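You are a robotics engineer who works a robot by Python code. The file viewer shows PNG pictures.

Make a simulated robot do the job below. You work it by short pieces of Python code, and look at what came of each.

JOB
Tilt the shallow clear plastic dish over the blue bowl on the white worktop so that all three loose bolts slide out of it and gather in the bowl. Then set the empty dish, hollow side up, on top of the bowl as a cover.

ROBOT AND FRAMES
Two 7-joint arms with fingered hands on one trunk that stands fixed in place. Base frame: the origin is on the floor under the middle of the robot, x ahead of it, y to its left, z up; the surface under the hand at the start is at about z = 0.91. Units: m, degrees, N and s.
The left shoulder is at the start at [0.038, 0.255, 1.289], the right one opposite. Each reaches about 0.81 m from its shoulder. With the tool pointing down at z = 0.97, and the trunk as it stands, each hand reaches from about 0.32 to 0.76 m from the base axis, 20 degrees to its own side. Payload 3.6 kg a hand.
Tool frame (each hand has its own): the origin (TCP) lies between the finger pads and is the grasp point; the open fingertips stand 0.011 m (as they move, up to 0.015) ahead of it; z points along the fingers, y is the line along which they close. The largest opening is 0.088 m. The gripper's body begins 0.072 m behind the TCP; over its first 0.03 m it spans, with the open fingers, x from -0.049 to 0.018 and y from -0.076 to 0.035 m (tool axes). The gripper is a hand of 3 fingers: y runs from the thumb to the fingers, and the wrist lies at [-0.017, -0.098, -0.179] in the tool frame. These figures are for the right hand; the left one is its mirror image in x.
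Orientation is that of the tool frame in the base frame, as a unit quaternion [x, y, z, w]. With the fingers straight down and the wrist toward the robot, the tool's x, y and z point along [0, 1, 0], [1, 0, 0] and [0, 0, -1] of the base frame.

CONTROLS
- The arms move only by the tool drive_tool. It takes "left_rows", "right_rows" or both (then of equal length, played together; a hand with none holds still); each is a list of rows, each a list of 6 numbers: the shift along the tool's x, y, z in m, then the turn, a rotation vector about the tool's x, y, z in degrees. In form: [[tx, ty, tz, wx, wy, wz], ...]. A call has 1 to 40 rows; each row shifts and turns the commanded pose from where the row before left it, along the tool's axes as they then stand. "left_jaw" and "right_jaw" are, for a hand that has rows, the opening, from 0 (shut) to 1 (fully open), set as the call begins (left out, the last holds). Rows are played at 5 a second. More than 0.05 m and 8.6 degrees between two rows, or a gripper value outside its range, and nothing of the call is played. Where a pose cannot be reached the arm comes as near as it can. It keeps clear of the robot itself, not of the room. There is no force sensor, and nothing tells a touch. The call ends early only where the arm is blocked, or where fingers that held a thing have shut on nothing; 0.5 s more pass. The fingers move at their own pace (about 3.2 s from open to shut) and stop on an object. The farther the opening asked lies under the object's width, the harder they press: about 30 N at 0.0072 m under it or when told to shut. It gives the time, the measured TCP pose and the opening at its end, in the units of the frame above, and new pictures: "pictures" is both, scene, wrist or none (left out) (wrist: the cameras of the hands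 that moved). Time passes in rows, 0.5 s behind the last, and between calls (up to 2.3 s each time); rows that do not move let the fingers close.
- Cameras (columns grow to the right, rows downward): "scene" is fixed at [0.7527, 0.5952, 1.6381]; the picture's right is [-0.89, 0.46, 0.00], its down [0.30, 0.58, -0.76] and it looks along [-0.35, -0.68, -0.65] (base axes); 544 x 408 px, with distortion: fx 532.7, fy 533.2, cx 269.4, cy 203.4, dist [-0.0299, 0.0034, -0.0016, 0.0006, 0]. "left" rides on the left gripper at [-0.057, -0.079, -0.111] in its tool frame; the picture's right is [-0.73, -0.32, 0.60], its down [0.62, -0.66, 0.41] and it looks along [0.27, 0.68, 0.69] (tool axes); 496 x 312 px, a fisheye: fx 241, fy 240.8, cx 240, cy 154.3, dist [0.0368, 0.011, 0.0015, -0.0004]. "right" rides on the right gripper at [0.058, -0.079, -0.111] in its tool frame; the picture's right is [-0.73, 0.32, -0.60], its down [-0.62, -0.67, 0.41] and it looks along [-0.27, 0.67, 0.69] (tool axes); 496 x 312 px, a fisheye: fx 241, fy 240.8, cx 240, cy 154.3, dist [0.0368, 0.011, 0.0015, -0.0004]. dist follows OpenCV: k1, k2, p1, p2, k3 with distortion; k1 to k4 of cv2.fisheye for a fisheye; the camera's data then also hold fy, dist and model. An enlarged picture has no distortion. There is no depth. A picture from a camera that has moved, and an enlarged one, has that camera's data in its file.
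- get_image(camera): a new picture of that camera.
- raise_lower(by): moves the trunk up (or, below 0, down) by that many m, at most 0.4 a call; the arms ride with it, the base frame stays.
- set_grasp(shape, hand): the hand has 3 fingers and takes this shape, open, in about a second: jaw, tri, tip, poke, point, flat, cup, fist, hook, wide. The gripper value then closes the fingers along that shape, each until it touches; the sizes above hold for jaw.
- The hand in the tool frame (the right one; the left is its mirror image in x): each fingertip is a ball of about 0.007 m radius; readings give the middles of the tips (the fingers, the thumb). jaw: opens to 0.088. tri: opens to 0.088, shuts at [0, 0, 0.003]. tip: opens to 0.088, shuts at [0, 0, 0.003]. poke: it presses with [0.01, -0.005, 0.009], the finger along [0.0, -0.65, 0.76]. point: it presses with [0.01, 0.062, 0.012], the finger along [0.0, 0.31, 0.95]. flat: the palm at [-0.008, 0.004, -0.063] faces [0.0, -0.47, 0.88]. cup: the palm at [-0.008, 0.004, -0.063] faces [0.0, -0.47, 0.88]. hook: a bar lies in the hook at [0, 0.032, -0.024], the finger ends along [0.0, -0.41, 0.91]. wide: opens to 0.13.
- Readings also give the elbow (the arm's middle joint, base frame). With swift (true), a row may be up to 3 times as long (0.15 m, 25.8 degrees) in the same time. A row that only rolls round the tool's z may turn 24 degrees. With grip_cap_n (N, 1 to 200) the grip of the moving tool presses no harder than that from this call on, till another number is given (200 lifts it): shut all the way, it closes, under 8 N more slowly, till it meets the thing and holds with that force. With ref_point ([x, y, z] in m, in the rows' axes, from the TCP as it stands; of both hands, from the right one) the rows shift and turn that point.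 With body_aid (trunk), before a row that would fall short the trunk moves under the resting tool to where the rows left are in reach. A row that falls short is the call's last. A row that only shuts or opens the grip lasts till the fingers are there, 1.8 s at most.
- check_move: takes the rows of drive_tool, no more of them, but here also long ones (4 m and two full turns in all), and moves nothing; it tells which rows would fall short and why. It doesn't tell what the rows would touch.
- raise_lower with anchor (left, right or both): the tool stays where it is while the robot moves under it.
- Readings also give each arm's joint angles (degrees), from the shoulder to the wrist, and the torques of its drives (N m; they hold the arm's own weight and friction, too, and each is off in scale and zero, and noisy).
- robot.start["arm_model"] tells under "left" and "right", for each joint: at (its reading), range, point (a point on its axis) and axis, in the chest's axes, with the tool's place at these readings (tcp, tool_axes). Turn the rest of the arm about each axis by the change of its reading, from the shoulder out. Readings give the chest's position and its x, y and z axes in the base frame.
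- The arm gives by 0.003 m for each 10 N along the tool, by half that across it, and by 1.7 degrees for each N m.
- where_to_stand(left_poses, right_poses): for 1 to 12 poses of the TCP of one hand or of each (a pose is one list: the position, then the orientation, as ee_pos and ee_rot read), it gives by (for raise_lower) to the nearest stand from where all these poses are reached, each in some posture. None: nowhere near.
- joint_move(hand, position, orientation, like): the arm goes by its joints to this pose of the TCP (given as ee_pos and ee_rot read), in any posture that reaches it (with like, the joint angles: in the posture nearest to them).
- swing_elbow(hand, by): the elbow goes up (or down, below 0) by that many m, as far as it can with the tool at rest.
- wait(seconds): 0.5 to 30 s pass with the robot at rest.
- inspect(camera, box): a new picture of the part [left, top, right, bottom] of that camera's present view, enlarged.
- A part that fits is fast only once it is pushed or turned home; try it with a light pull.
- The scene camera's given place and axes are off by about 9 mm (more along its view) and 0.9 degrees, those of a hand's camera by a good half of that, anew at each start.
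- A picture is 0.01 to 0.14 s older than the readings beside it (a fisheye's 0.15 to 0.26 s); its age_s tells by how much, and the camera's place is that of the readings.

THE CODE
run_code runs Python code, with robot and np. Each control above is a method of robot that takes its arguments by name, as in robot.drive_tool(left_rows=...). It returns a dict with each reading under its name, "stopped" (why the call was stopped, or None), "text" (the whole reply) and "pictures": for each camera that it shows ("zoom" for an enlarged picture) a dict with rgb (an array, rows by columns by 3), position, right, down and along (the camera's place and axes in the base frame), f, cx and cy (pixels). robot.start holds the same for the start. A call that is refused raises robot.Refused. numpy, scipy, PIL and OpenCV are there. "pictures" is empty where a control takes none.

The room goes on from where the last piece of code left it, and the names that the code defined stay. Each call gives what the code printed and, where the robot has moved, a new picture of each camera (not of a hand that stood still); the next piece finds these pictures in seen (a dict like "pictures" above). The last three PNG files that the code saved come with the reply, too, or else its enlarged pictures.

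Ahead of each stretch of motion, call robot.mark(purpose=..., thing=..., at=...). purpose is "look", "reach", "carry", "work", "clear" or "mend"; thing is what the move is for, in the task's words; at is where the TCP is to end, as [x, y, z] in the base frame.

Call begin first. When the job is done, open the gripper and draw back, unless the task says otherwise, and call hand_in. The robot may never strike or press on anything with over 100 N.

Request:
begin()

```text
The code runs in /workdir/runs/start0.
time_s: 0.0
left_ee_pos: [0.4747, 0.3208, 1.2304]
left_ee_rot: [0.707, 0.707, 0.0, 0.0]
left_opening: 0.0877
left_shape: jaw
left_fingertips: [[-0.0096, 0.0506, 0.0029], [0.0093, 0.0511, 0.0027], [0.0003, -0.051, 0.0]]
left_joint angles: [58.9, 43.3, -16.2, 116.8, 52.1, -115.3, 32.8]
left_joint torques: [12.02, 3.28, 3.62, 0.07, -0.21, 0.35, 0.27]
left_elbow: [0.2452, 0.4645, 1.1817]
right_ee_pos: [0.5693, -0.1553, 1.2735]
right_ee_rot: [0.707, 0.707, 0.001, 0.0]
right_opening: 0.0876
right_shape: jaw
right_fingertips: [[0.0096, 0.0508, 0.0033], [-0.0093, 0.0505, 0.0029], [0.0001, -0.0506, 0.0006]]
right_joint angles: [104.4, 31.6, -76.2, 89.6, -111.5, 89.7, -124.6]
right_joint torques: [14.77, -0.59, 6.16, 0.96, -0.64, -0.49, -0.2]
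right_elbow: [0.3138, -0.3952, 1.3534]
trunk travel left (down, up): [-0.432, 0.326]
chest position: [0.0227, 0.0001, 1.2882]
chest axes: [[0.9987, 0.0, -0.0511], [0.0, 1.0, -0.0004], [0.0511, 0.0004, 0.9987]]
at 0 s; pictures: scene, right, left
```

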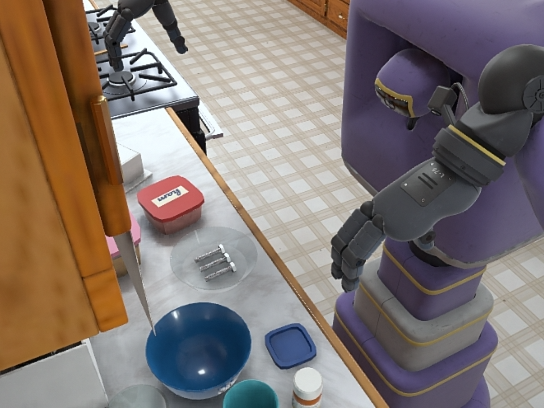

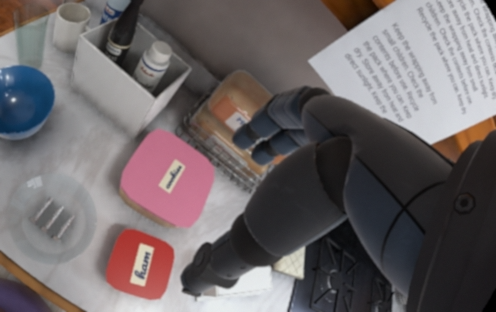

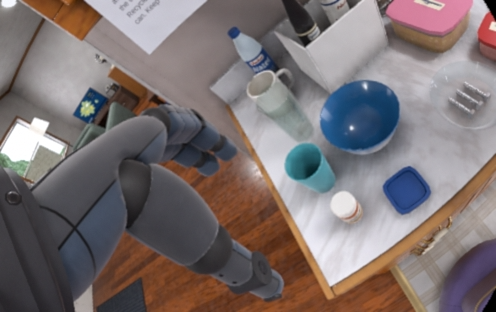

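```python
from PIL import Image
import cv2
print(robot.start.keys())
print(robot.start['arm_model'])
for k,p in robot.start['pictures'].items():
    print(k,{a:b for a,b in p.items() if a!='rgb'})
z1=robot.inspect(camera='scene',box=[130,200,330,408])
z2=robot.inspect(camera='scene',box=[160,215,270,300])
print({a:b for a,b in z1['pictures']['zoom'].items() if a!='rgb'}, z1['pictures']['zoom']['rgb'].shape)
```

```text
dict_keys(['stopped', 'text', 'time_s', 'left_ee_pos', 'left_ee_rot', 'left_opening', 'left_shape', 'left_fingertips', 'left_joint angles', 'left_joint torques', 'left_elbow', 'right_ee_pos', 'right_ee_rot', 'right_opening', 'right_shape', 'right_fingertips', 'right_joint angles', 'right_joint torques', 'right_elbow', 'trunk travel left (down, up)', 'chest position', 'chest axes', 'pictures', 'arm_model'])
{'left': {'at': [58.87, 43.3, -16.17, 116.77, 52.11, -115.35, 32.81], 'range': [[-66.0, 170.0], [-23.0, 147.0], [-147.0, 147.0], [2.0, 144.0], [-164.0, 164.0], [-115.0, 115.0], [-172.0, 172.0]], 'point': [[0.0159, 0.1861, 0.0008], [0.0159, 0.2541, 0.0008], [0.0743, 0.3183, -0.0342], [0.2298, 0.4622, -0.0947], [0.2829, 0.4322, -0.0197], [0.3429, 0.3362, 0.1401], [0.3783, 0.3363, 0.098]], 'axis': [[0.0, -1.0, -0.0004], [0.5144, -0.0003, 0.8576], [-0.6241, -0.686, 0.3741], [0.4217, -0.6988, -0.5778], [-0.3062, 0.4901, -0.8161], [-0.4146, -0.8404, -0.3491], [-0.6434, -0.0006, 0.7656]], 'slides': [False, False, False, False, False, False, False], 'tcp': [0.4501, 0.3196, -0.0334], 'tool_axes': [[-0.0003, 1.0, 0.0006], [0.9986, 0.0002, 0.0531], [0.0531, 0.0006, -0.9986]]}, 'right': {'at': [104.43, 31.64, -76.17, 89.62, -111.46, 89.68, -124.6], 'range': [[-66.0, 170.0], [-23.0, 147.0], [-147.0, 147.0], [2.0, 144.0], [-164.0, 164.0], [-115.0, 115.0], [-172.0, 172.0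]], 'point': [[0.0159, -0.1871, 0.0006], [0.0159, -0.2551, 0.0006], [0.093, -0.3042, 0.0207], [0.2856, -0.3947, 0.078], [0.3499, -0.3343, 0.1175], [0.4357, -0.1731, 0.1883], [0.4711, -0.1731, 0.1462]], 'axis': [[0.0, -1.0, -0.0004], [0.2522, 0.0004, -0.9677], [0.8239, -0.5246, 0.2145], [-0.3661, -0.2038, 0.908], [0.4381, 0.823, 0.3614], [-0.6301, 0.568, -0.5296], [0.6436, 0.0003, -0.7654]], 'slides': [False, False, False, False, False, False, False], 'tcp': [0.5429, -0.1563, 0.0148], 'tool_axes': [[-0.0001, 1.0, 0.0003], [0.9986, 0.0001, 0.0534], [0.0534, 0.0003, -0.9986]]}}
scene {'position': array([0.7527, 0.5952, 1.6381]), 'right': array([-0.8894,  0.4571,  0.    ]), 'down': array([ 0.2965,  0.577 , -0.761 ]), 'along': array([-0.3479, -0.6769, -0.6487]), 'f': 532.7, 'cx': 269.4, 'cy': 203.4, 'fy': 533.2, 'dist': array([-0.0299,  0.0034, -0.0016,  0.0006,  0.    ]), 'model': 'radial', 'age_s': 0.033}
right {'position': array([ 0.4908, -0.0985,  1.3857]), 'right': array([ 0.3204, -0.7341,  0.5987]), 'down': array([-0.6654, -0.6243, -0.4093]), 'along': array([ 0.6742, -0.2672, -0.6885]), 'f': 241.0, 'cx': 240.0, 'cy': 154.3, 'fy': 240.8, 'dist': array([ 0.0368,  0.011 ,  0.0015, -0.0004]), 'model': 'fisheye', 'age_s': 0.185}
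left {'position': array([0.395 , 0.2628, 1.3409]), 'right': array([-0.3198, -0.735 , -0.5979]), 'down': array([-0.6658,  0.6233, -0.4102]), 'along': array([ 0.6741,  0.267 , -0.6887]), 'f': 241.0, 'cx': 240.0, 'cy': 154.3, 'fy': 240.8, 'dist': array([ 0.0368,  0.011 ,  0.0015, -0.0004]), 'model': 'fisheye', 'age_s': 0.241}
{'position': array([0.7527, 0.5952, 1.6381]), 'right': array([-0.8894,  0.4571,  0.    ]), 'down': array([ 0.2965,  0.577 , -0.761 ]), 'along': array([-0.3479, -0.6769, -0.6487]), 'f': 1041.0, 'cx': 349.7, 'cy': 6.5, 'age_s': 0.033} (410, 544, 3)
at 0 s; pictures: 002_zoom.png, 003_zoom.png
```

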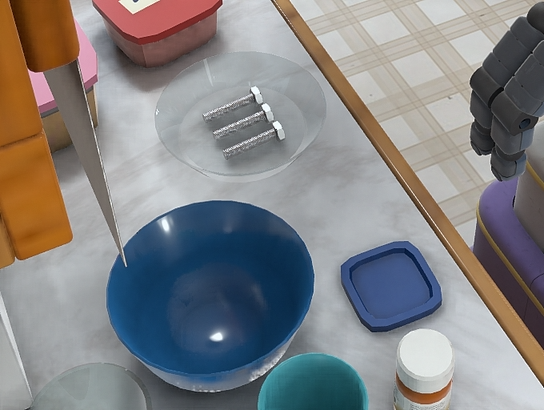

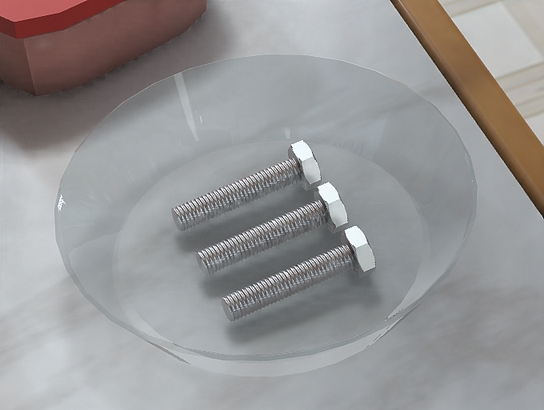

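```python
z3=robot.inspect(camera='left',box=[290,40,496,200])
z4=robot.inspect(camera='right',box=[0,50,200,290])
z5=robot.inspect(camera='scene',box=[0,0,272,408])
for z in (z3,z4,z5):
    print({a:b for a,b in z['pictures']['zoom'].items() if a!='rgb'}, z['pictures']['zoom']['rgb'].shape)
```

```text
{'position': array([0.395 , 0.2628, 1.3409]), 'right': array([-0.3198, -0.735 , -0.5979]), 'down': array([-0.6658,  0.6233, -0.4102]), 'along': array([ 0.6741,  0.267 , -0.6887]), 'f': 317.2, 'cx': -67.2, 'cy': 327.6, 'age_s': 0.241} (496, 496, 3)
{'position': array([ 0.4908, -0.0985,  1.3857]), 'right': array([ 0.3204, -0.7341,  0.5987]), 'down': array([-0.6654, -0.6243, -0.4093]), 'along': array([ 0.6742, -0.2672, -0.6885]), 'f': 312.3, 'cx': 528.2, 'cy': 208.0, 'age_s': 0.185} (496, 496, 3)
{'position': array([0.7527, 0.5952, 1.6381]), 'right': array([-0.8894,  0.4571,  0.    ]), 'down': array([ 0.2965,  0.577 , -0.761 ]), 'along': array([-0.3479, -0.6769, -0.6487]), 'f': 528.6, 'cx': 278.5, 'cy': 203.5, 'age_s': 0.033} (410, 544, 3)
at 0 s; pictures: 004_zoom.png, 005_zoom.png, 006_zoom.png
```

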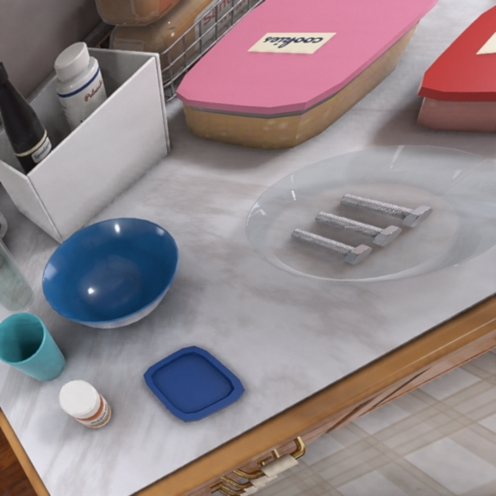

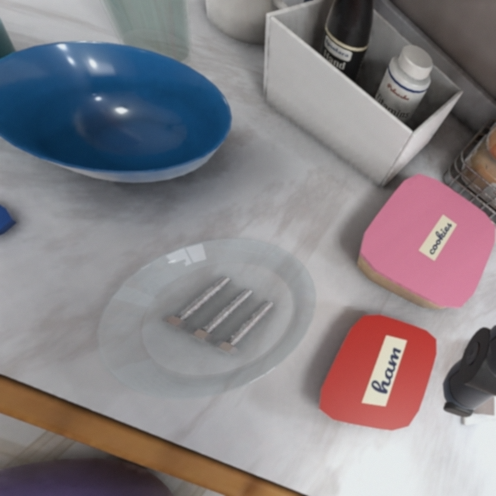

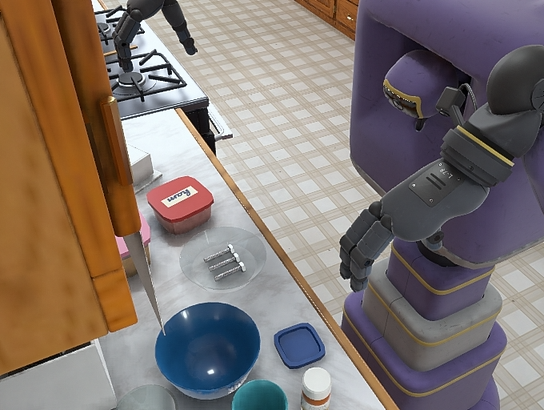

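```python
def camR(p): return np.array([p['right'],p['down'],p['along']])
def proj(p,P):
    P=np.atleast_2d(P).astype(float); c=(P-p['position'])@camR(p).T
    f=p['f']; fy=p.get('fy',f); m=p.get('model')
    if m=='fisheye':
        r=np.hypot(c[:,0],c[:,1]); th=np.arctan2(r,c[:,2]); k=p['dist']
        td=th*(1+k[0]*th**2+k[1]*th**4+k[2]*th**6+k[3]*th**8)
        x=c[:,0]/r*td; y=c[:,1]/r*td
    else:
        x=c[:,0]/c[:,2]; y=c[:,1]/c[:,2]
        if m=='radial':
            k1,k2,p1,p2,k3=p['dist']; r2=x*x+y*y; s=1+k1*r2+k2*r2**2+k3*r2**3
            x,y=x*s+2*p1*x*y+p2*(r2+2*x*x), y*s+p1*(r2+2*y*y)+2*p2*x*y
    return np.c_[f*x+p['cx'],fy*y+p['cy']]
def ray(p,uv):
    uv=np.atleast_2d(uv).astype(float); f=p['f']; fy=p.get('fy',f); m=p.get('model')
    K=np.array([[f,0,p['cx']],[0,fy,p['cy']],[0,0,1]])
    if m=='fisheye': xy=cv2.fisheye.undistortPoints(uv[:,None],K,np.array(p['dist']))[:,0]
    elif m=='radial': xy=cv2.undistortPoints(uv[:,None],K,np.array(p['dist']))[:,0]
    else: xy=np.c_[(uv[:,0]-p['cx'])/f,(uv[:,1]-p['cy'])/fy]
    d=np.c_[xy,np.ones(len(xy))]@camR(p)
    return d/np.linalg.norm(d,axis=1)[:,None]
def onz(p,uv,z):
    d=ray(p,uv); t=(z-p['position'][2])/d[:,2]; return p['position']+d*t[:,None]
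def tri(obs):
    A=np.zeros((3,3));b=np.zeros(3)
    for p,uv in obs:
        d=ray(p,uv)[0];M=np.eye(3)-np.outer(d,d);A+=M;b+=M@p['position']
    X=np.linalg.solve(A,b)
    return X,[float(np.linalg.norm(np.cross(X-p['position'],ray(p,uv)[0]))) for p,uv in obs]
np.set_printoptions(precision=4,suppress=True)
Z1,Z2,Z3,Z4,Z5=[z['pictures']['zoom'] for z in (z1,z2,z3,z4,z5)]
S0=robot.start['pictures']
def ortho(p,z,xr=(0.3,0.9),yr=(-0.35,0.45),res=0.001):
    xs=np.arange(xr[1],xr[0],-res); ys=np.arange(yr[1],yr[0],-res)
    X,Y=np.meshgrid(xs,ys,indexing='ij')
    uv=proj(p,np.c_[X.ravel(),Y.ravel(),np.full(X.size,z)]).reshape(*X.shape,2).astype(np.float32)
    return cv2.remap(p['rgb'],uv[...,0],uv[...,1],cv2.INTER_CUBIC)
for k in S0: Image.fromarray(ortho(S0[k],0.91)).save(f'o_{k}.png')
# bolt tips and heads
print(tri([(Z2,(178,218)),(Z3,(343,199)),(Z4,(270,304))]))
print(tri([(Z2,(203,262)),(Z3,(318,216)),(Z4,(249,292))]))
print(tri([(Z2,(228,309)),(Z3,(294,234)),(Z4,(227,279))]))
print(tri([(Z2,(305,162)),(Z3,(418,216)),(Z4,(226,346))]))
print(tri([(Z2,(360,248)),(Z3,(358,254)),(Z4,(176,321))]))
# paper corner
print(tri([(S0['scene'],(154,336)),(S0['left'],(150,54)),(S0['right'],(308,60))]))
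```

```text
(array([ 0.5652, -0.0467,  0.9316]), [0.011504283341507621, 0.011100766499788675, 0.003362845303745813])
(array([ 0.565 , -0.0224,  0.9315]), [0.011002742394499965, 0.010784054972106227, 0.0031873163670181476])
(array([0.5649, 0.0023, 0.9305]), [0.01116179767612945, 0.010902628914480158, 0.0024661145872110213])
(array([ 0.5138, -0.0467,  0.9386]), [0.010484974690235573, 0.010277151737384922, 0.0013808036116172207])
(array([0.5133, 0.0016, 0.9377]), [0.009791228135128918, 0.01010822318039202, 0.0014380331510648557])
(array([0.6359, 0.15  , 1.2786]), [0.15772680915148715, 0.16955915056003731, 0.2838478875575377])
at 0 s; pictures: o_scene.png, o_right.png, o_left.png
```

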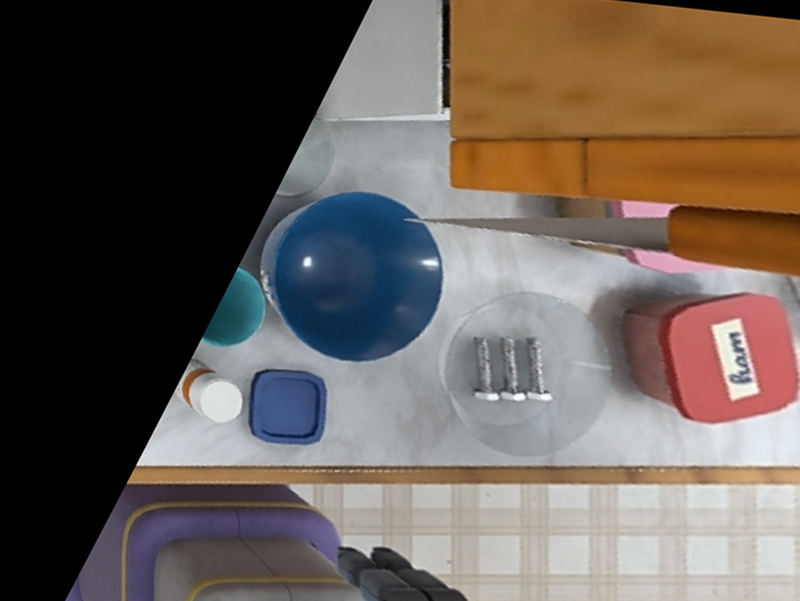

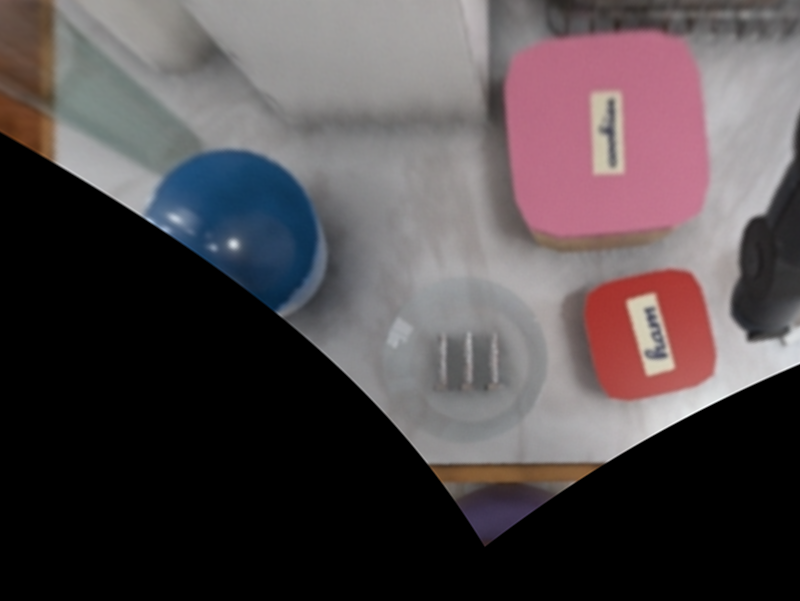

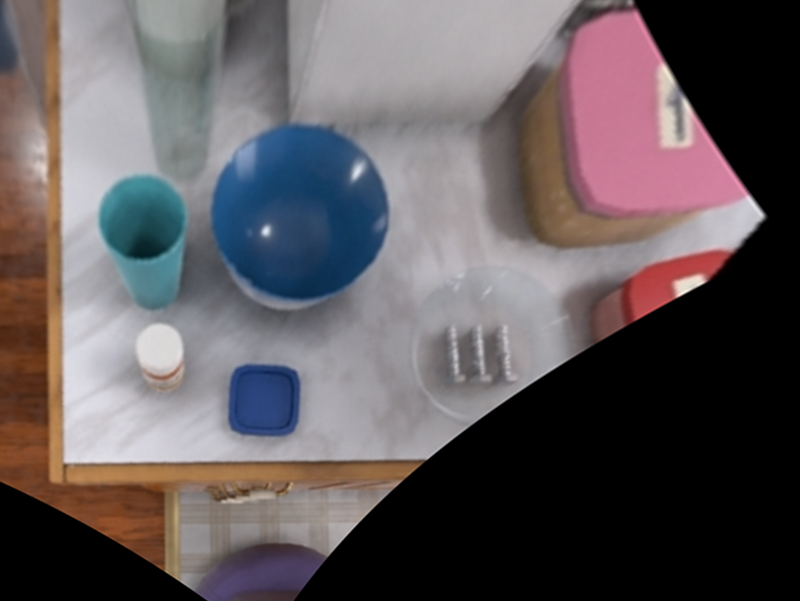

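```python
def zoom(cam,box):
    return robot.inspect(camera=cam,box=box)['pictures']['zoom']
def big(p,name,s=2,gain=None):
    im=p['rgb'].astype(float)
    if gain: im=(im-gain[0])*255/(gain[1]-gain[0])
    im=np.clip(im,0,255).astype(np.uint8)
    Image.fromarray(cv2.resize(im,None,fx=s,fy=s,interpolation=cv2.INTER_CUBIC)).save(name)
RD=zoom('right',[2,168,102,268]); LD=zoom('left',[420,55,496,135]); LB=zoom('left',[312,72,406,162])
big(RD,'a.png',gain=(90,210));big(LD,'b.png',gain=(90,210));big(LB,'c.png')
```

```text
at 0 s; pictures: a.png, b.png, c.png
```

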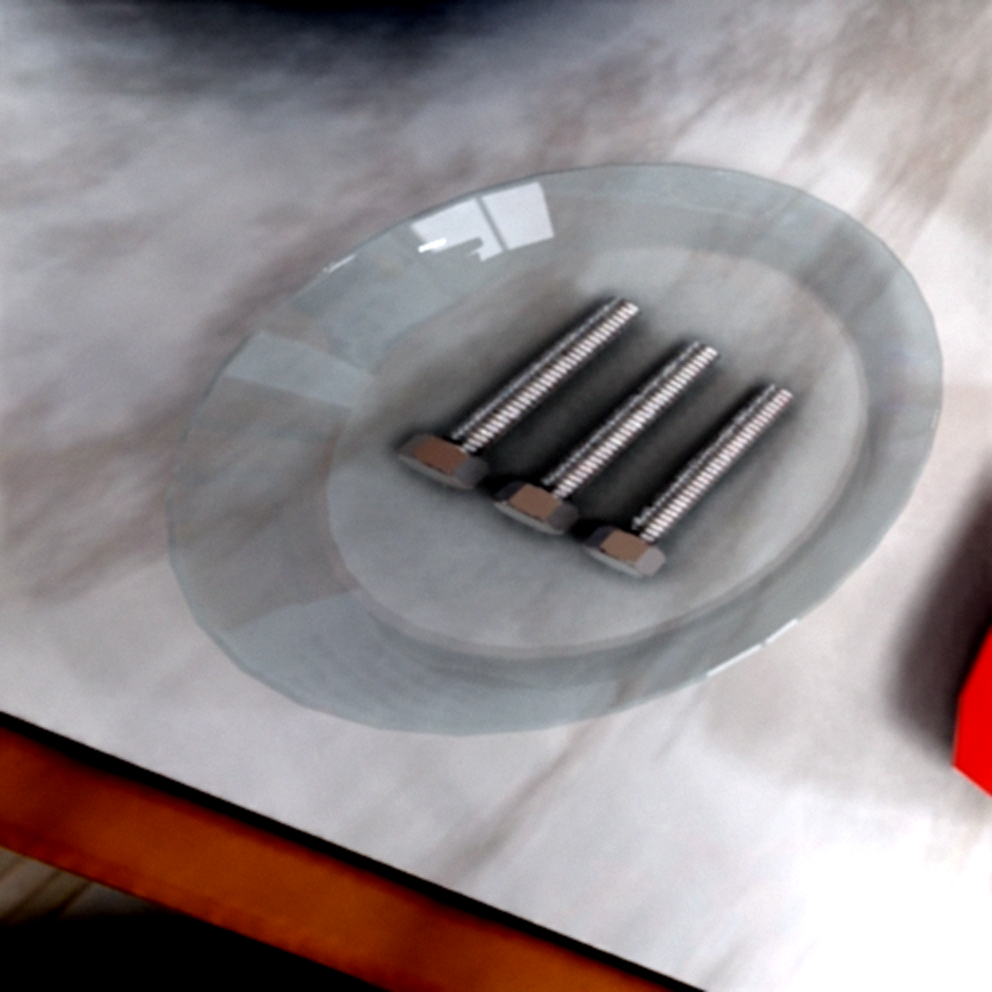

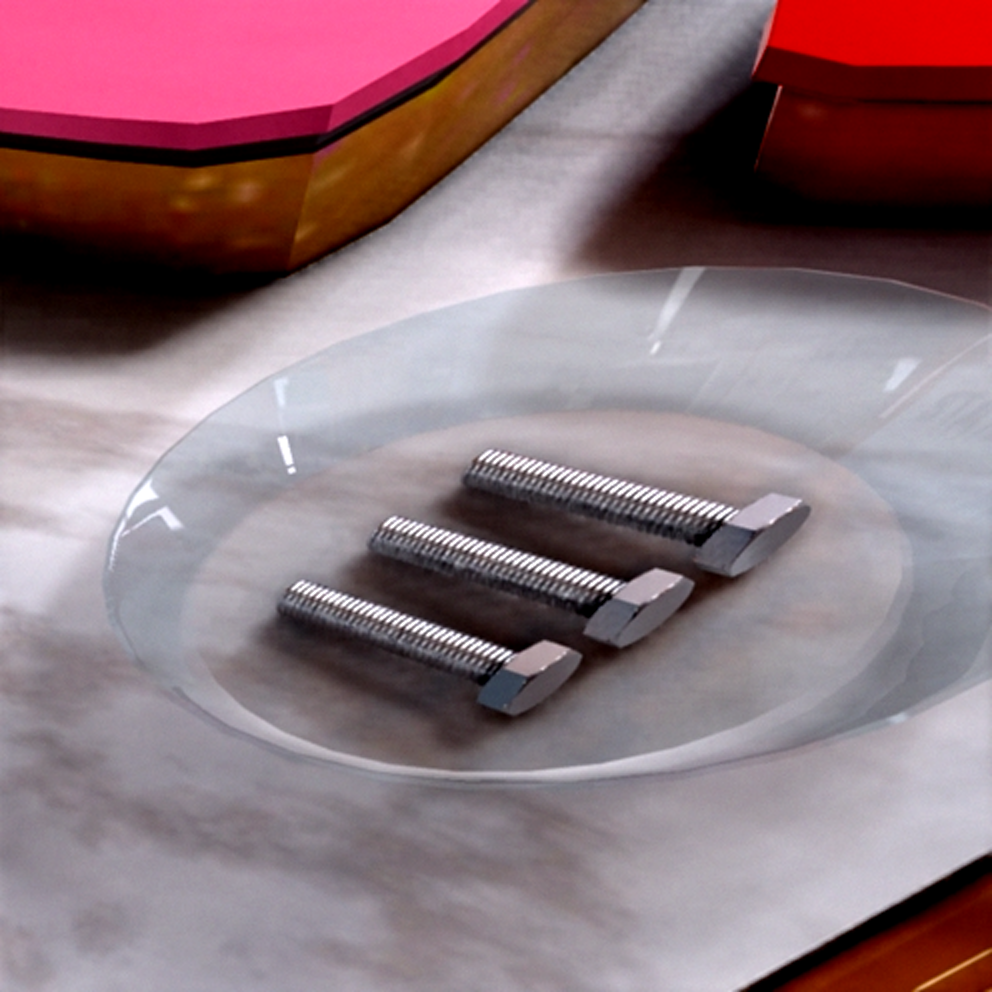

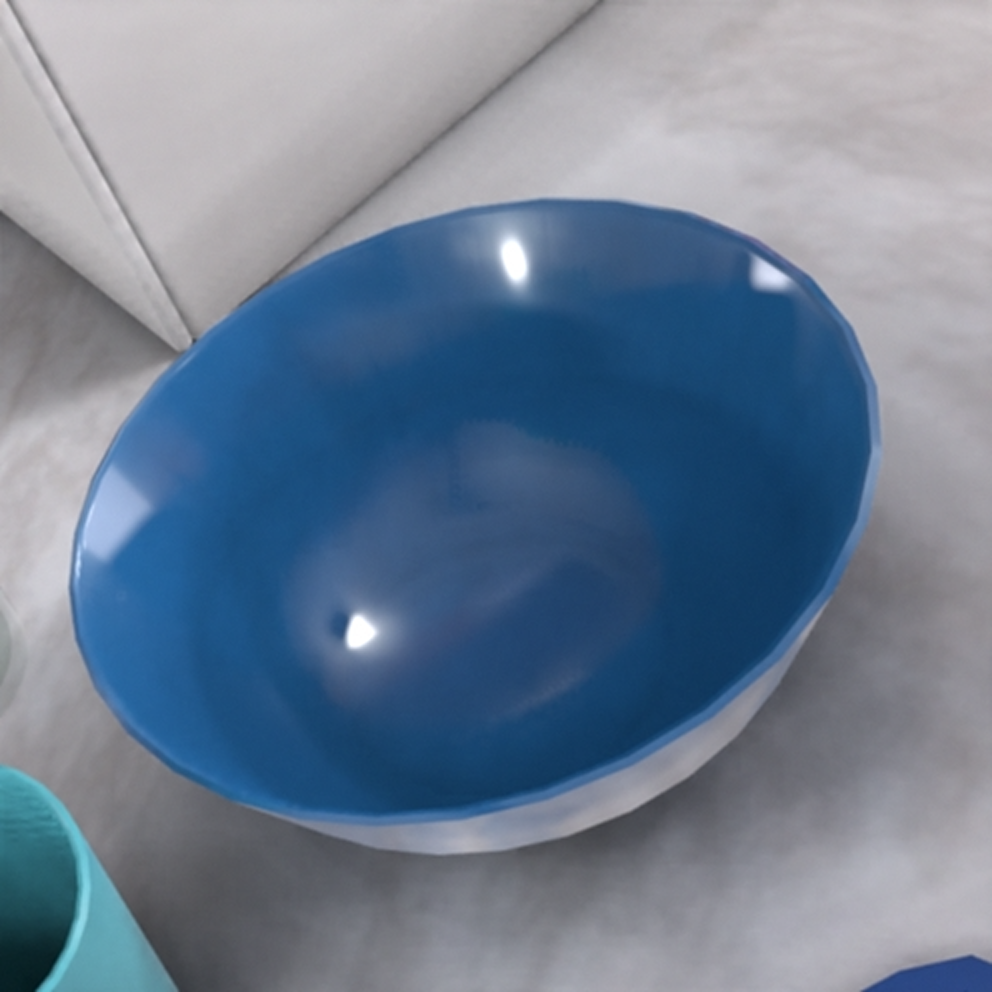

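```python
SB=zoom('scene',[135,295,265,405]); RB=zoom('right',[0,60,62,145])
big(SB,'a.png');big(RB,'b.png');big(Z2,'c.png',gain=(90,210))
```

```text
at 0 s; pictures: a.png, b.png, c.png
```

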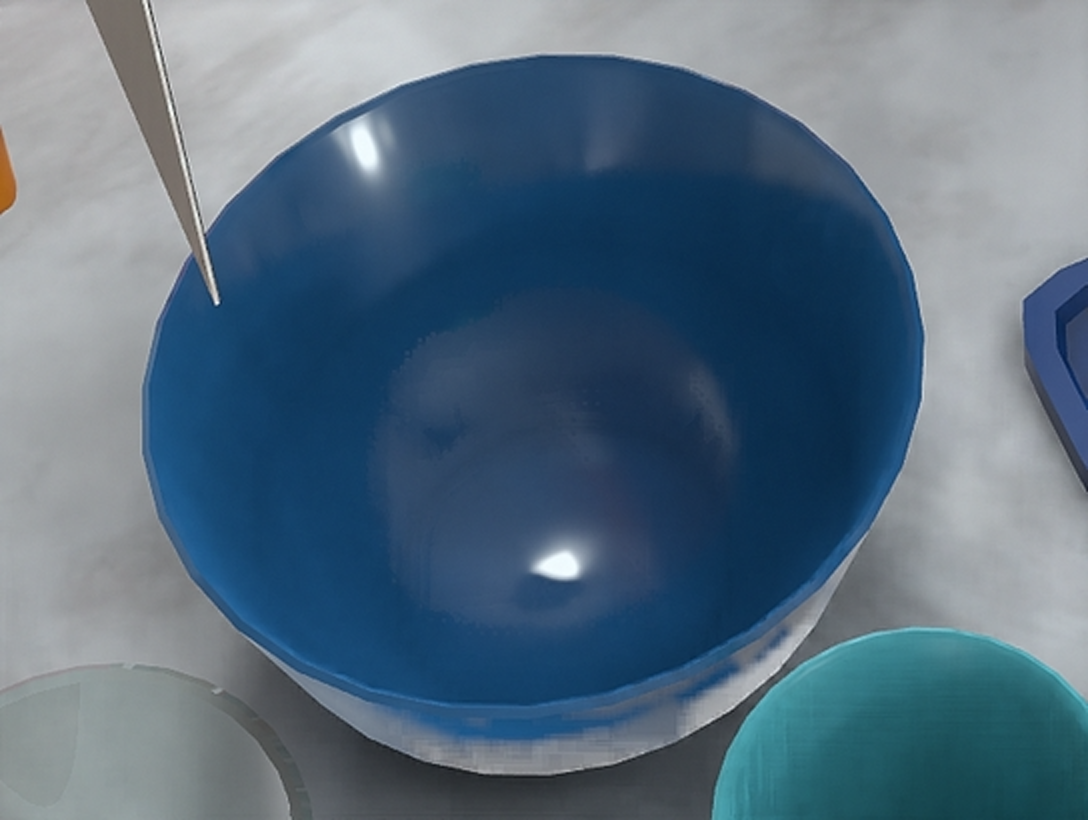

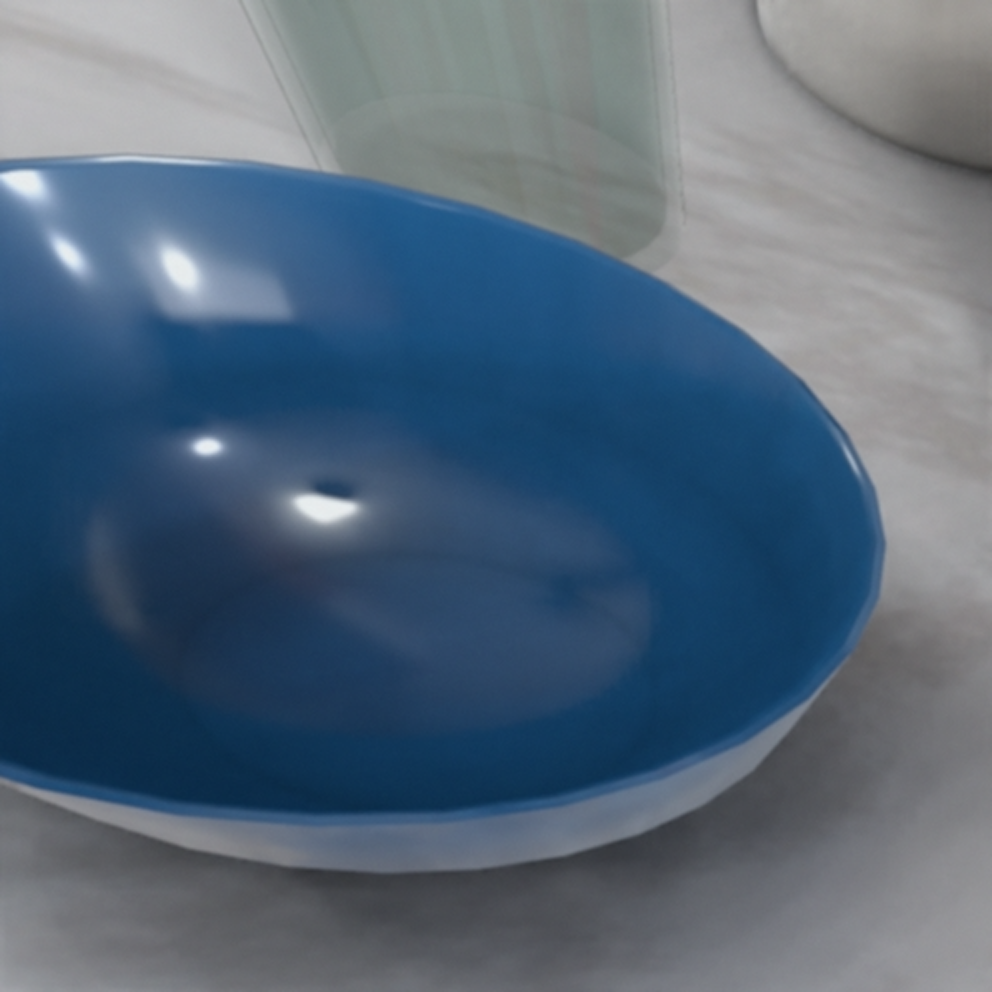

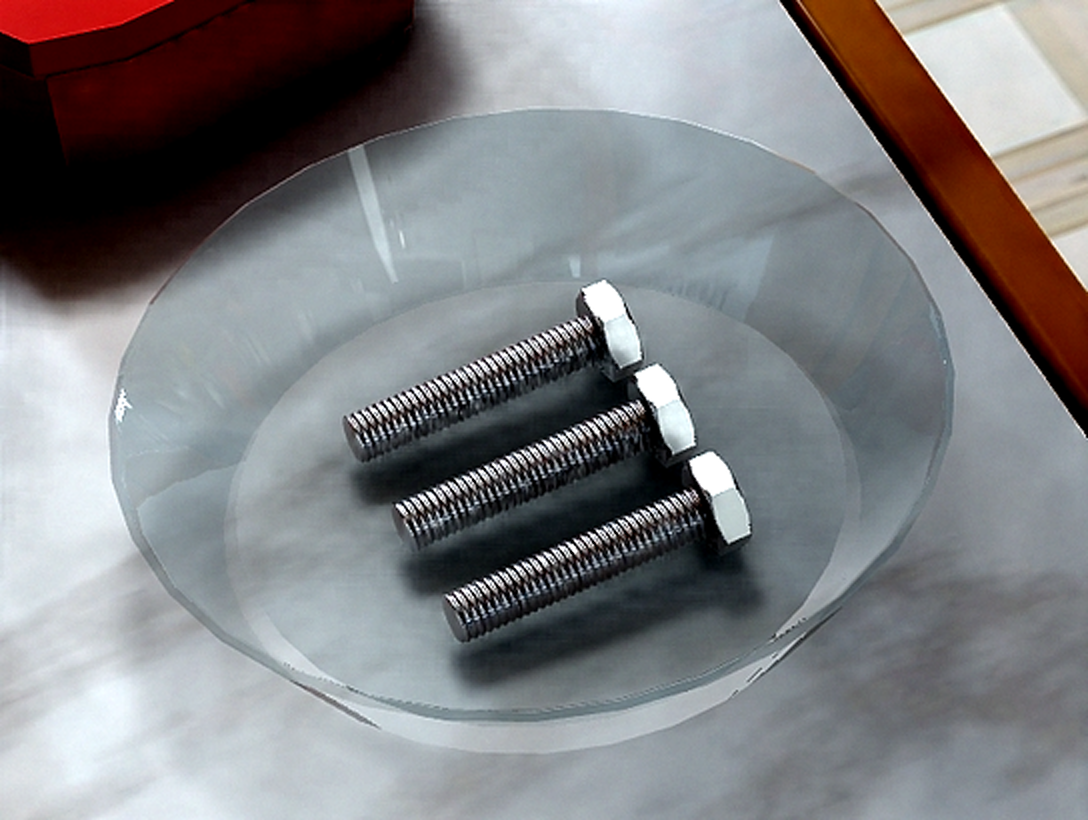

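```python
from scipy.optimize import least_squares
from scipy.spatial.transform import Rotation as Rot, Slerp
def h(l): return (np.array(l,float)+0.5)/2-0.5
circ={
'drim':[('right',RD,h([(168,510),(190,420),(250,337),(325,271),(440,205),(550,173),(650,163),(750,175),(850,213),(915,285),(942,390),(920,480),(860,565),(795,624),(700,680),(580,722),(470,736),(350,722),(240,668),(185,595)])),
 ('left',LD,h([(103,570),(130,497),(200,422),(290,367),(400,320),(550,283),(700,266),(800,268),(900,282),(985,303),(130,655),(200,718),(300,762),(450,786),(600,787),(750,767),(900,723),(985,682)])),
 ('scene',Z2,h([(109,430),(125,350),(185,258),(260,196),(355,146),(460,117),(570,108),(680,121),(790,161),(870,215),(930,295),(954,380),(940,470),(895,552),(830,615),(720,678),(620,708),(510,722),(400,711),(290,677),(200,620),(130,530)]))],
'dbot':[('right',RD,h([(328,490),(345,420),(400,345),(560,262),(680,247),(780,270),(845,330),(866,400),(845,480),(770,562),(680,617),(550,649),(440,637),(360,585)])),
 ('left',LD,h([(186,620),(215,540),(300,475),(450,422),(600,410),(750,425),(850,470),(902,560),(870,640),(780,705),(650,752),(500,771),(350,755),(230,695)])),
 ('scene',Z2,h([(236,510),(270,410),(350,340),(460,293),(550,281),(700,305),(790,355),(845,450),(835,550),(790,620),(260,610)]))],
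'dout':[('scene',Z2,h([(430,743),(520,753),(620,742),(700,715),(226,530),(860,470),(850,560)]))],
'brim':[('left',LB,h([(70,590),(85,500),(130,412),(200,338),(300,268),(420,219),(550,198),(690,212),(780,255),(850,325),(880,420),(868,510),(825,598),(740,692),(620,768),(500,810),(380,825),(260,808),(150,755),(90,675)])),
 ('scene',SB,h([(143,400),(160,315),(240,190),(330,121),(440,72),(570,55),(690,70),(790,115),(870,190),(915,280),(924,360),(905,460),(860,543),(790,615),(680,678),(520,715),(400,708),(290,667),(200,595),(155,500)])),
 ('right',RB,h([(10,158),(130,154),(260,163),(400,187),(550,232),(680,290),(790,370),(860,455),(886,545),(860,640),(790,715),(680,772),(540,808),(400,824),(250,824),(120,807),(10,782)]))]}
pts=[[('right',RD,h((781,389))),('left',LD,h((474,469))),('scene',Z2,h((355,439)))],
[('right',RD,h((706,346))),('left',LD,h((379,535))),('scene',Z2,h((404,527)))],
[('right',RD,h((626,302))),('left',LD,h((286,599))),('scene',Z2,h((456,617)))],
]
cams=['scene','left','right']
def adj(p,d):
    q=dict(p); R=Rot.from_rotvec(d[3:]).as_matrix()
    q['position']=p['position']+d[:3]
    for k in('right','down','along'): q[k]=R@p[k]
    return q
# counter edge (marble/wood boundary): x = xe, z = zt
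edge=[('right',RD,h([(0,711),(350,850),(703,990)])),('left',LD,h([(990,855),(765,990)])),('left',Z3,np.array([(495,294),(135,493)])),('scene',Z2,h([(780,0),(1087,432)])),('scene',Z1,np.array([(543,411)]))]
names=list(circ)
def res(x):
    D={c:x[6*i:6*i+6] for i,c in enumerate(cams)}; r=[]
    for c in cams:
        s=1 if c=='scene' else .55
        r+=list(D[c][:3]/(0.006*s))+list(D[c][3:]/np.radians(.6*s))
    o=18
    for n in names:
        cx,cy,cz,R=x[o:o+4];o+=4
        for c,p,uv in circ[n]:
            P=onz(adj(p,D[c]),uv,cz); r+=list((np.hypot(P[:,0]-cx,P[:,1]-cy)-R)/0.0007)
    for ob in pts:
        X=x[o:o+3];o+=3
        for c,p,uv in ob:
            q=adj(p,D[c]); r+=list(np.cross(X-q['position'],ray(q,uv)[0])/0.0007)
    xe,zt,sl=x[o:o+3]
    for c,p,uv in edge:
        P=onz(adj(p,D[c]),uv,zt); r+=list((P[:,0]-xe-sl*P[:,1])/0.001)
    r+=list((x[18:20]-x[22:24])/0.0005)+list((x[18:20]-x[26:28])/0.0005)+[(zt-x[28])/0.001]
    return np.array(r)
x0=np.r_[np.zeros(18),.535,-.02,.95,.075,.535,-.02,.92,.055,.535,-.02,.915,.055,.64,.17,.99,.07,.565,-.046,.93,.565,-.022,.93,.565,0,.93,.435,.91,0]
s=least_squares(res,x0); x=s.x
print(s.cost,len(s.fun)); print(x[:18].reshape(3,6)); print(x[18:34].reshape(4,4)); print(x[34:])
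sd=np.sqrt(np.diag(np.linalg.inv(s.jac.T@s.jac))); print(sd[18:34].reshape(4,4))
D={c:x[6*i:6*i+6] for i,c in enumerate(cams)}
```

```text
58.22652288280774 223
[[-0.0021  0.0025 -0.0089  0.0119  0.0089  0.0113]
 [-0.0019 -0.0025  0.0029  0.0021 -0.0115 -0.0084]
 [ 0.0026  0.0017 -0.0002 -0.0034 -0.0022  0.0002]]
[[ 0.5398 -0.0224  0.9447  0.0767]
 [ 0.5405 -0.022   0.9188  0.0571]
 [ 0.5396 -0.0227  0.9139  0.0589]
 [ 0.6371  0.1662  0.9895  0.0738]]
[ 0.568  -0.0449  0.9243  0.5679 -0.0202  0.9244  0.5675  0.0048  0.9248
  0.4408  0.9123  0.0041]
[[0.0026 0.0029 0.0044 0.0006]
 [0.0026 0.0029 0.0047 0.0005]
 [0.0026 0.0029 0.0047 0.0006]
 [0.0028 0.0024 0.0041 0.0006]]
at 0 s; pictures: none, as the robot has not moved
```

```python
big(zoom('scene',[310,170,440,300]),'a.png');big(zoom('scene',[95,0,205,80]),'b.png');big(zoom('left',[130,90,310,310]),'c.png')
```

```text
at 0 s; pictures: a.png, b.png, c.png
```

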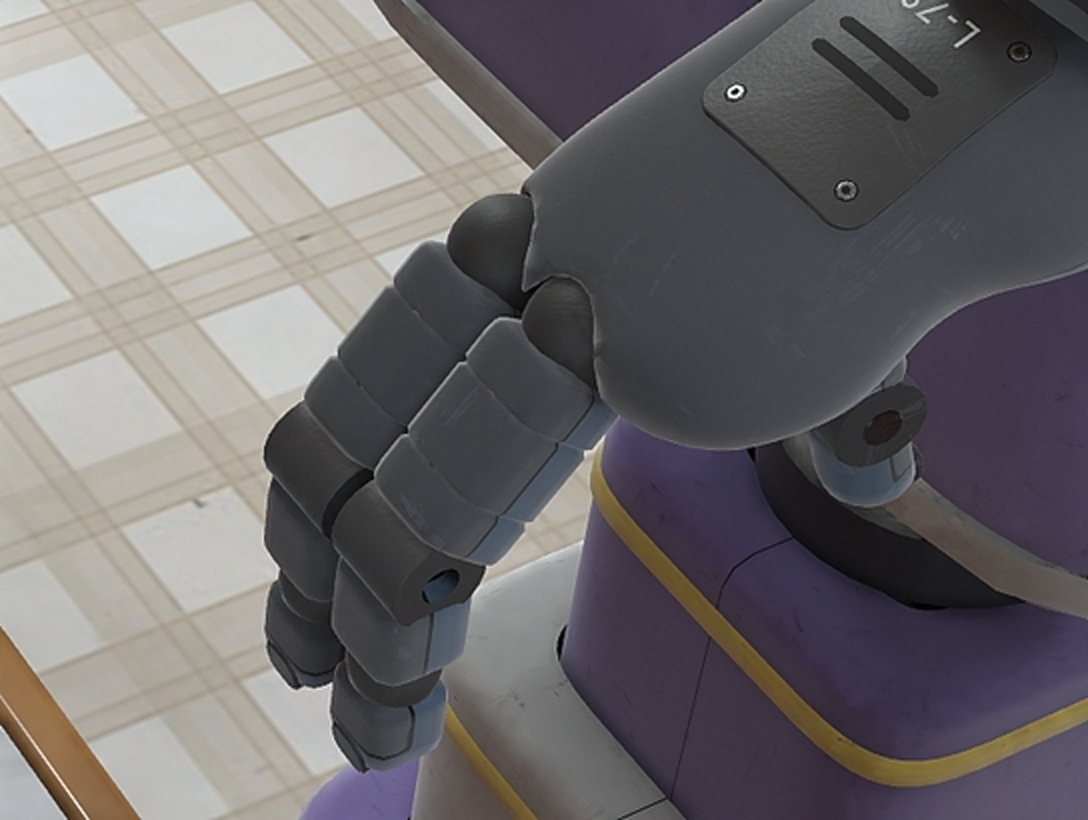

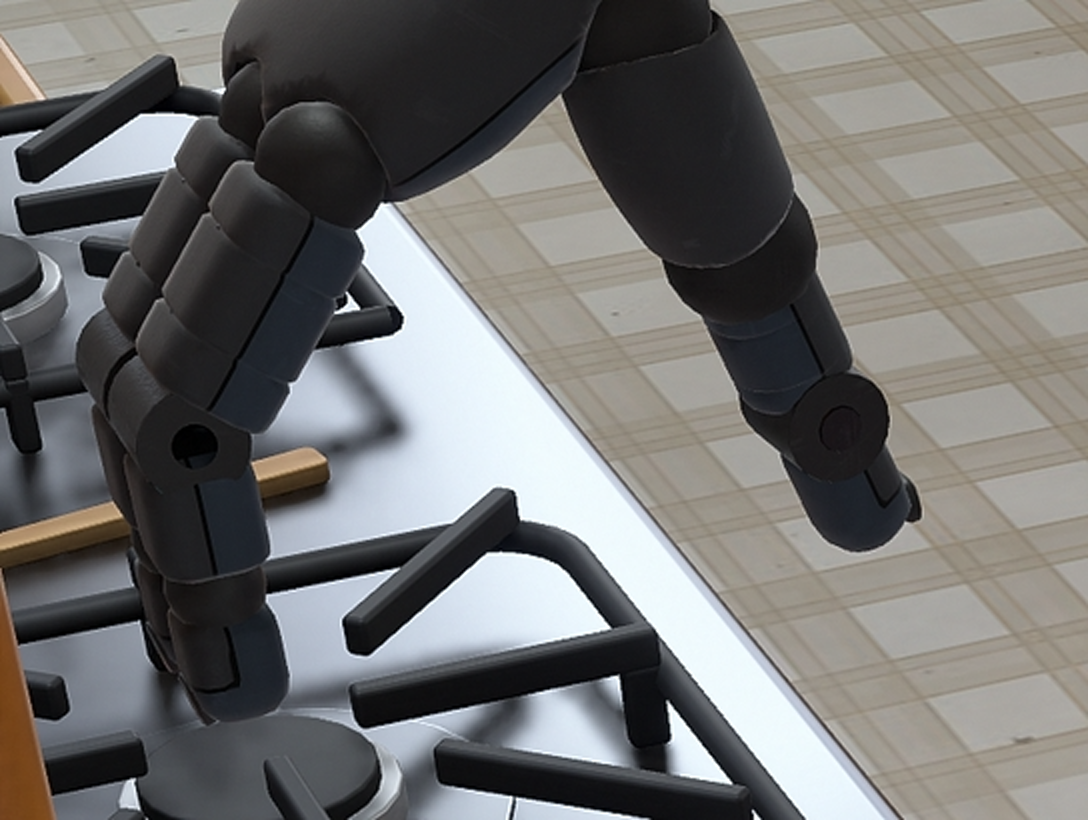

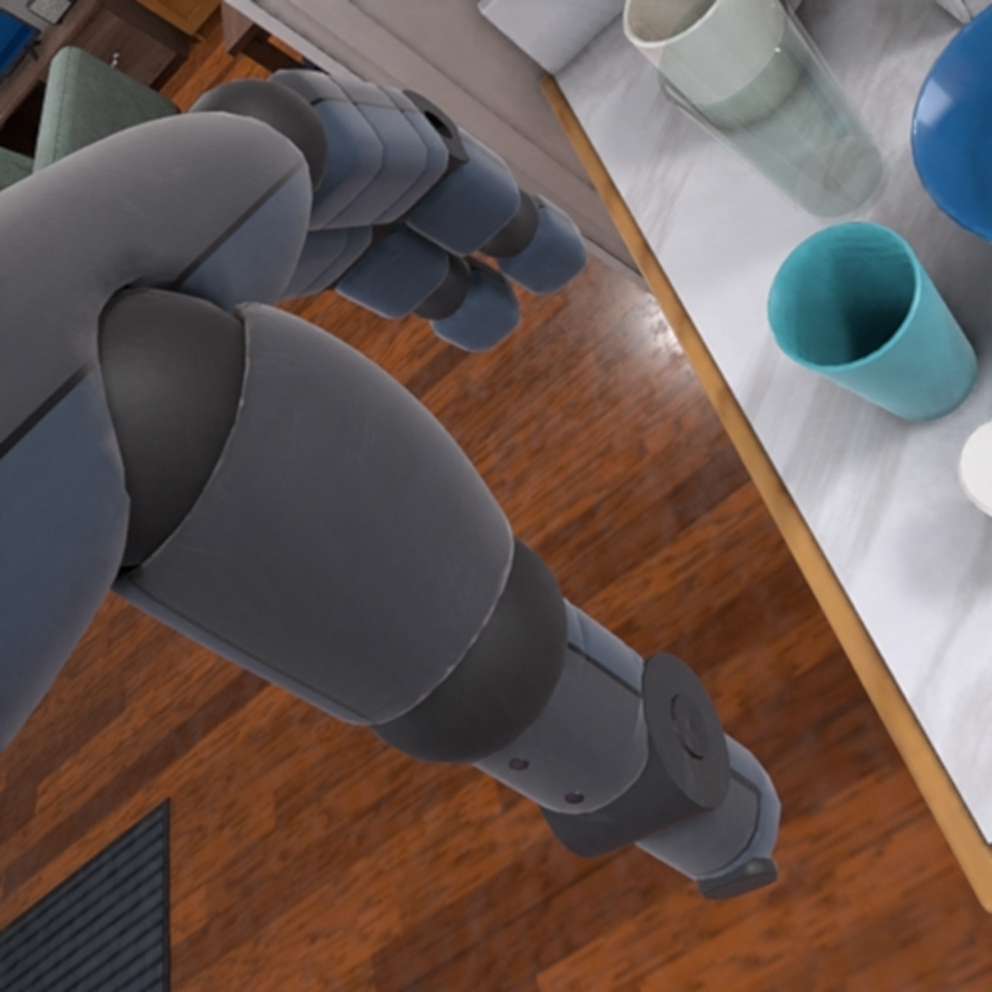

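```python
st=robot.start
def pose(r,hd): return np.array(r[hd+'_ee_pos']),Rot.from_quat(r[hd+'_ee_rot']).as_matrix()
def overlay(p,Ps,name,s=2,gain=None,rad=2):
    im=p['rgb'].astype(float)
    if gain: im=(im-gain[0])*255/(gain[1]-gain[0])
    im=cv2.resize(np.clip(im,0,255).astype(np.uint8),None,fx=s,fy=s,interpolation=cv2.INTER_CUBIC)
    cols=[(255,0,0),(0,255,0),(255,255,0),(0,255,255),(255,0,255)]
    for i,P in enumerate(Ps):
        for u in proj(p,P):
            u=(u+.5)*s-.5
            if np.all(np.abs(u)<5000): cv2.circle(im,(int(round(u[0])),int(round(u[1]))),rad,cols[i%5],-1)
    Image.fromarray(im).save(name)
for hd,box,n in(('left',[310,230,390,300],'a.png'),('right',[95,0,205,80],'b.png')):
    p,R=pose(st,hd); T=p+np.array(st[hd+'_fingertips'])@R.T
    overlay(adj(zoom('scene',box),D['scene']),[T],n,rad=4)
A={c:adj(S0[c],D[c]) for c in cams}
print('teal top',tri([(A['scene'],(250,403)),(A['left'],(303,161))]))
print('pill top',tri([(A['scene'],(308,380)),(A['left'],(343,204))]))
print('glass top',tri([(A['scene'],(136,411)),(A['left'],(265,87))]))
print('box corner',tri([(adj(Z3,D['left']),(159,55)),(adj(Z4,D['right']),(413,132))]))
print('box corner2',tri([(adj(Z3,D['left']),(26,176)),(adj(Z4,D['right']),(267,14))]))
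print('paperL',tri([(A['scene'],(154,336)),(A['left'],(150,54))]))
print('ham label',tri([(A['scene'],(170,196)),(A['right'],(143,265))]))
big(S0['left'],'c.png')
```

```text
teal top (array([0.6158, 0.293 , 1.0167]), [0.00022098375566934907, 0.00022098375566941702])
pill top (array([0.5262, 0.2831, 0.9887]), [7.311660741334969e-05, 7.3116607413258e-05])
glass top (array([0.7478, 0.2677, 1.0743]), [0.006946150956990001, 0.006946150956989914])
box corner (array([ 0.7753, -0.0372,  1.0649]), [0.0025733355244026085, 0.002573335524402649])
box corner2 (array([0.7745, 0.1535, 1.0656]), [0.0002509049949033757, 0.00025090499490340465])
paperL (array([0.7164, 0.3386, 1.275 ]), [0.001530012156489017, 0.0015300121564888562])
ham label (array([ 0.5616, -0.1915,  0.9626]), [0.0003624956607430159, 0.00036249566074291443])
at 0 s; pictures: a.png, b.png, c.png
```

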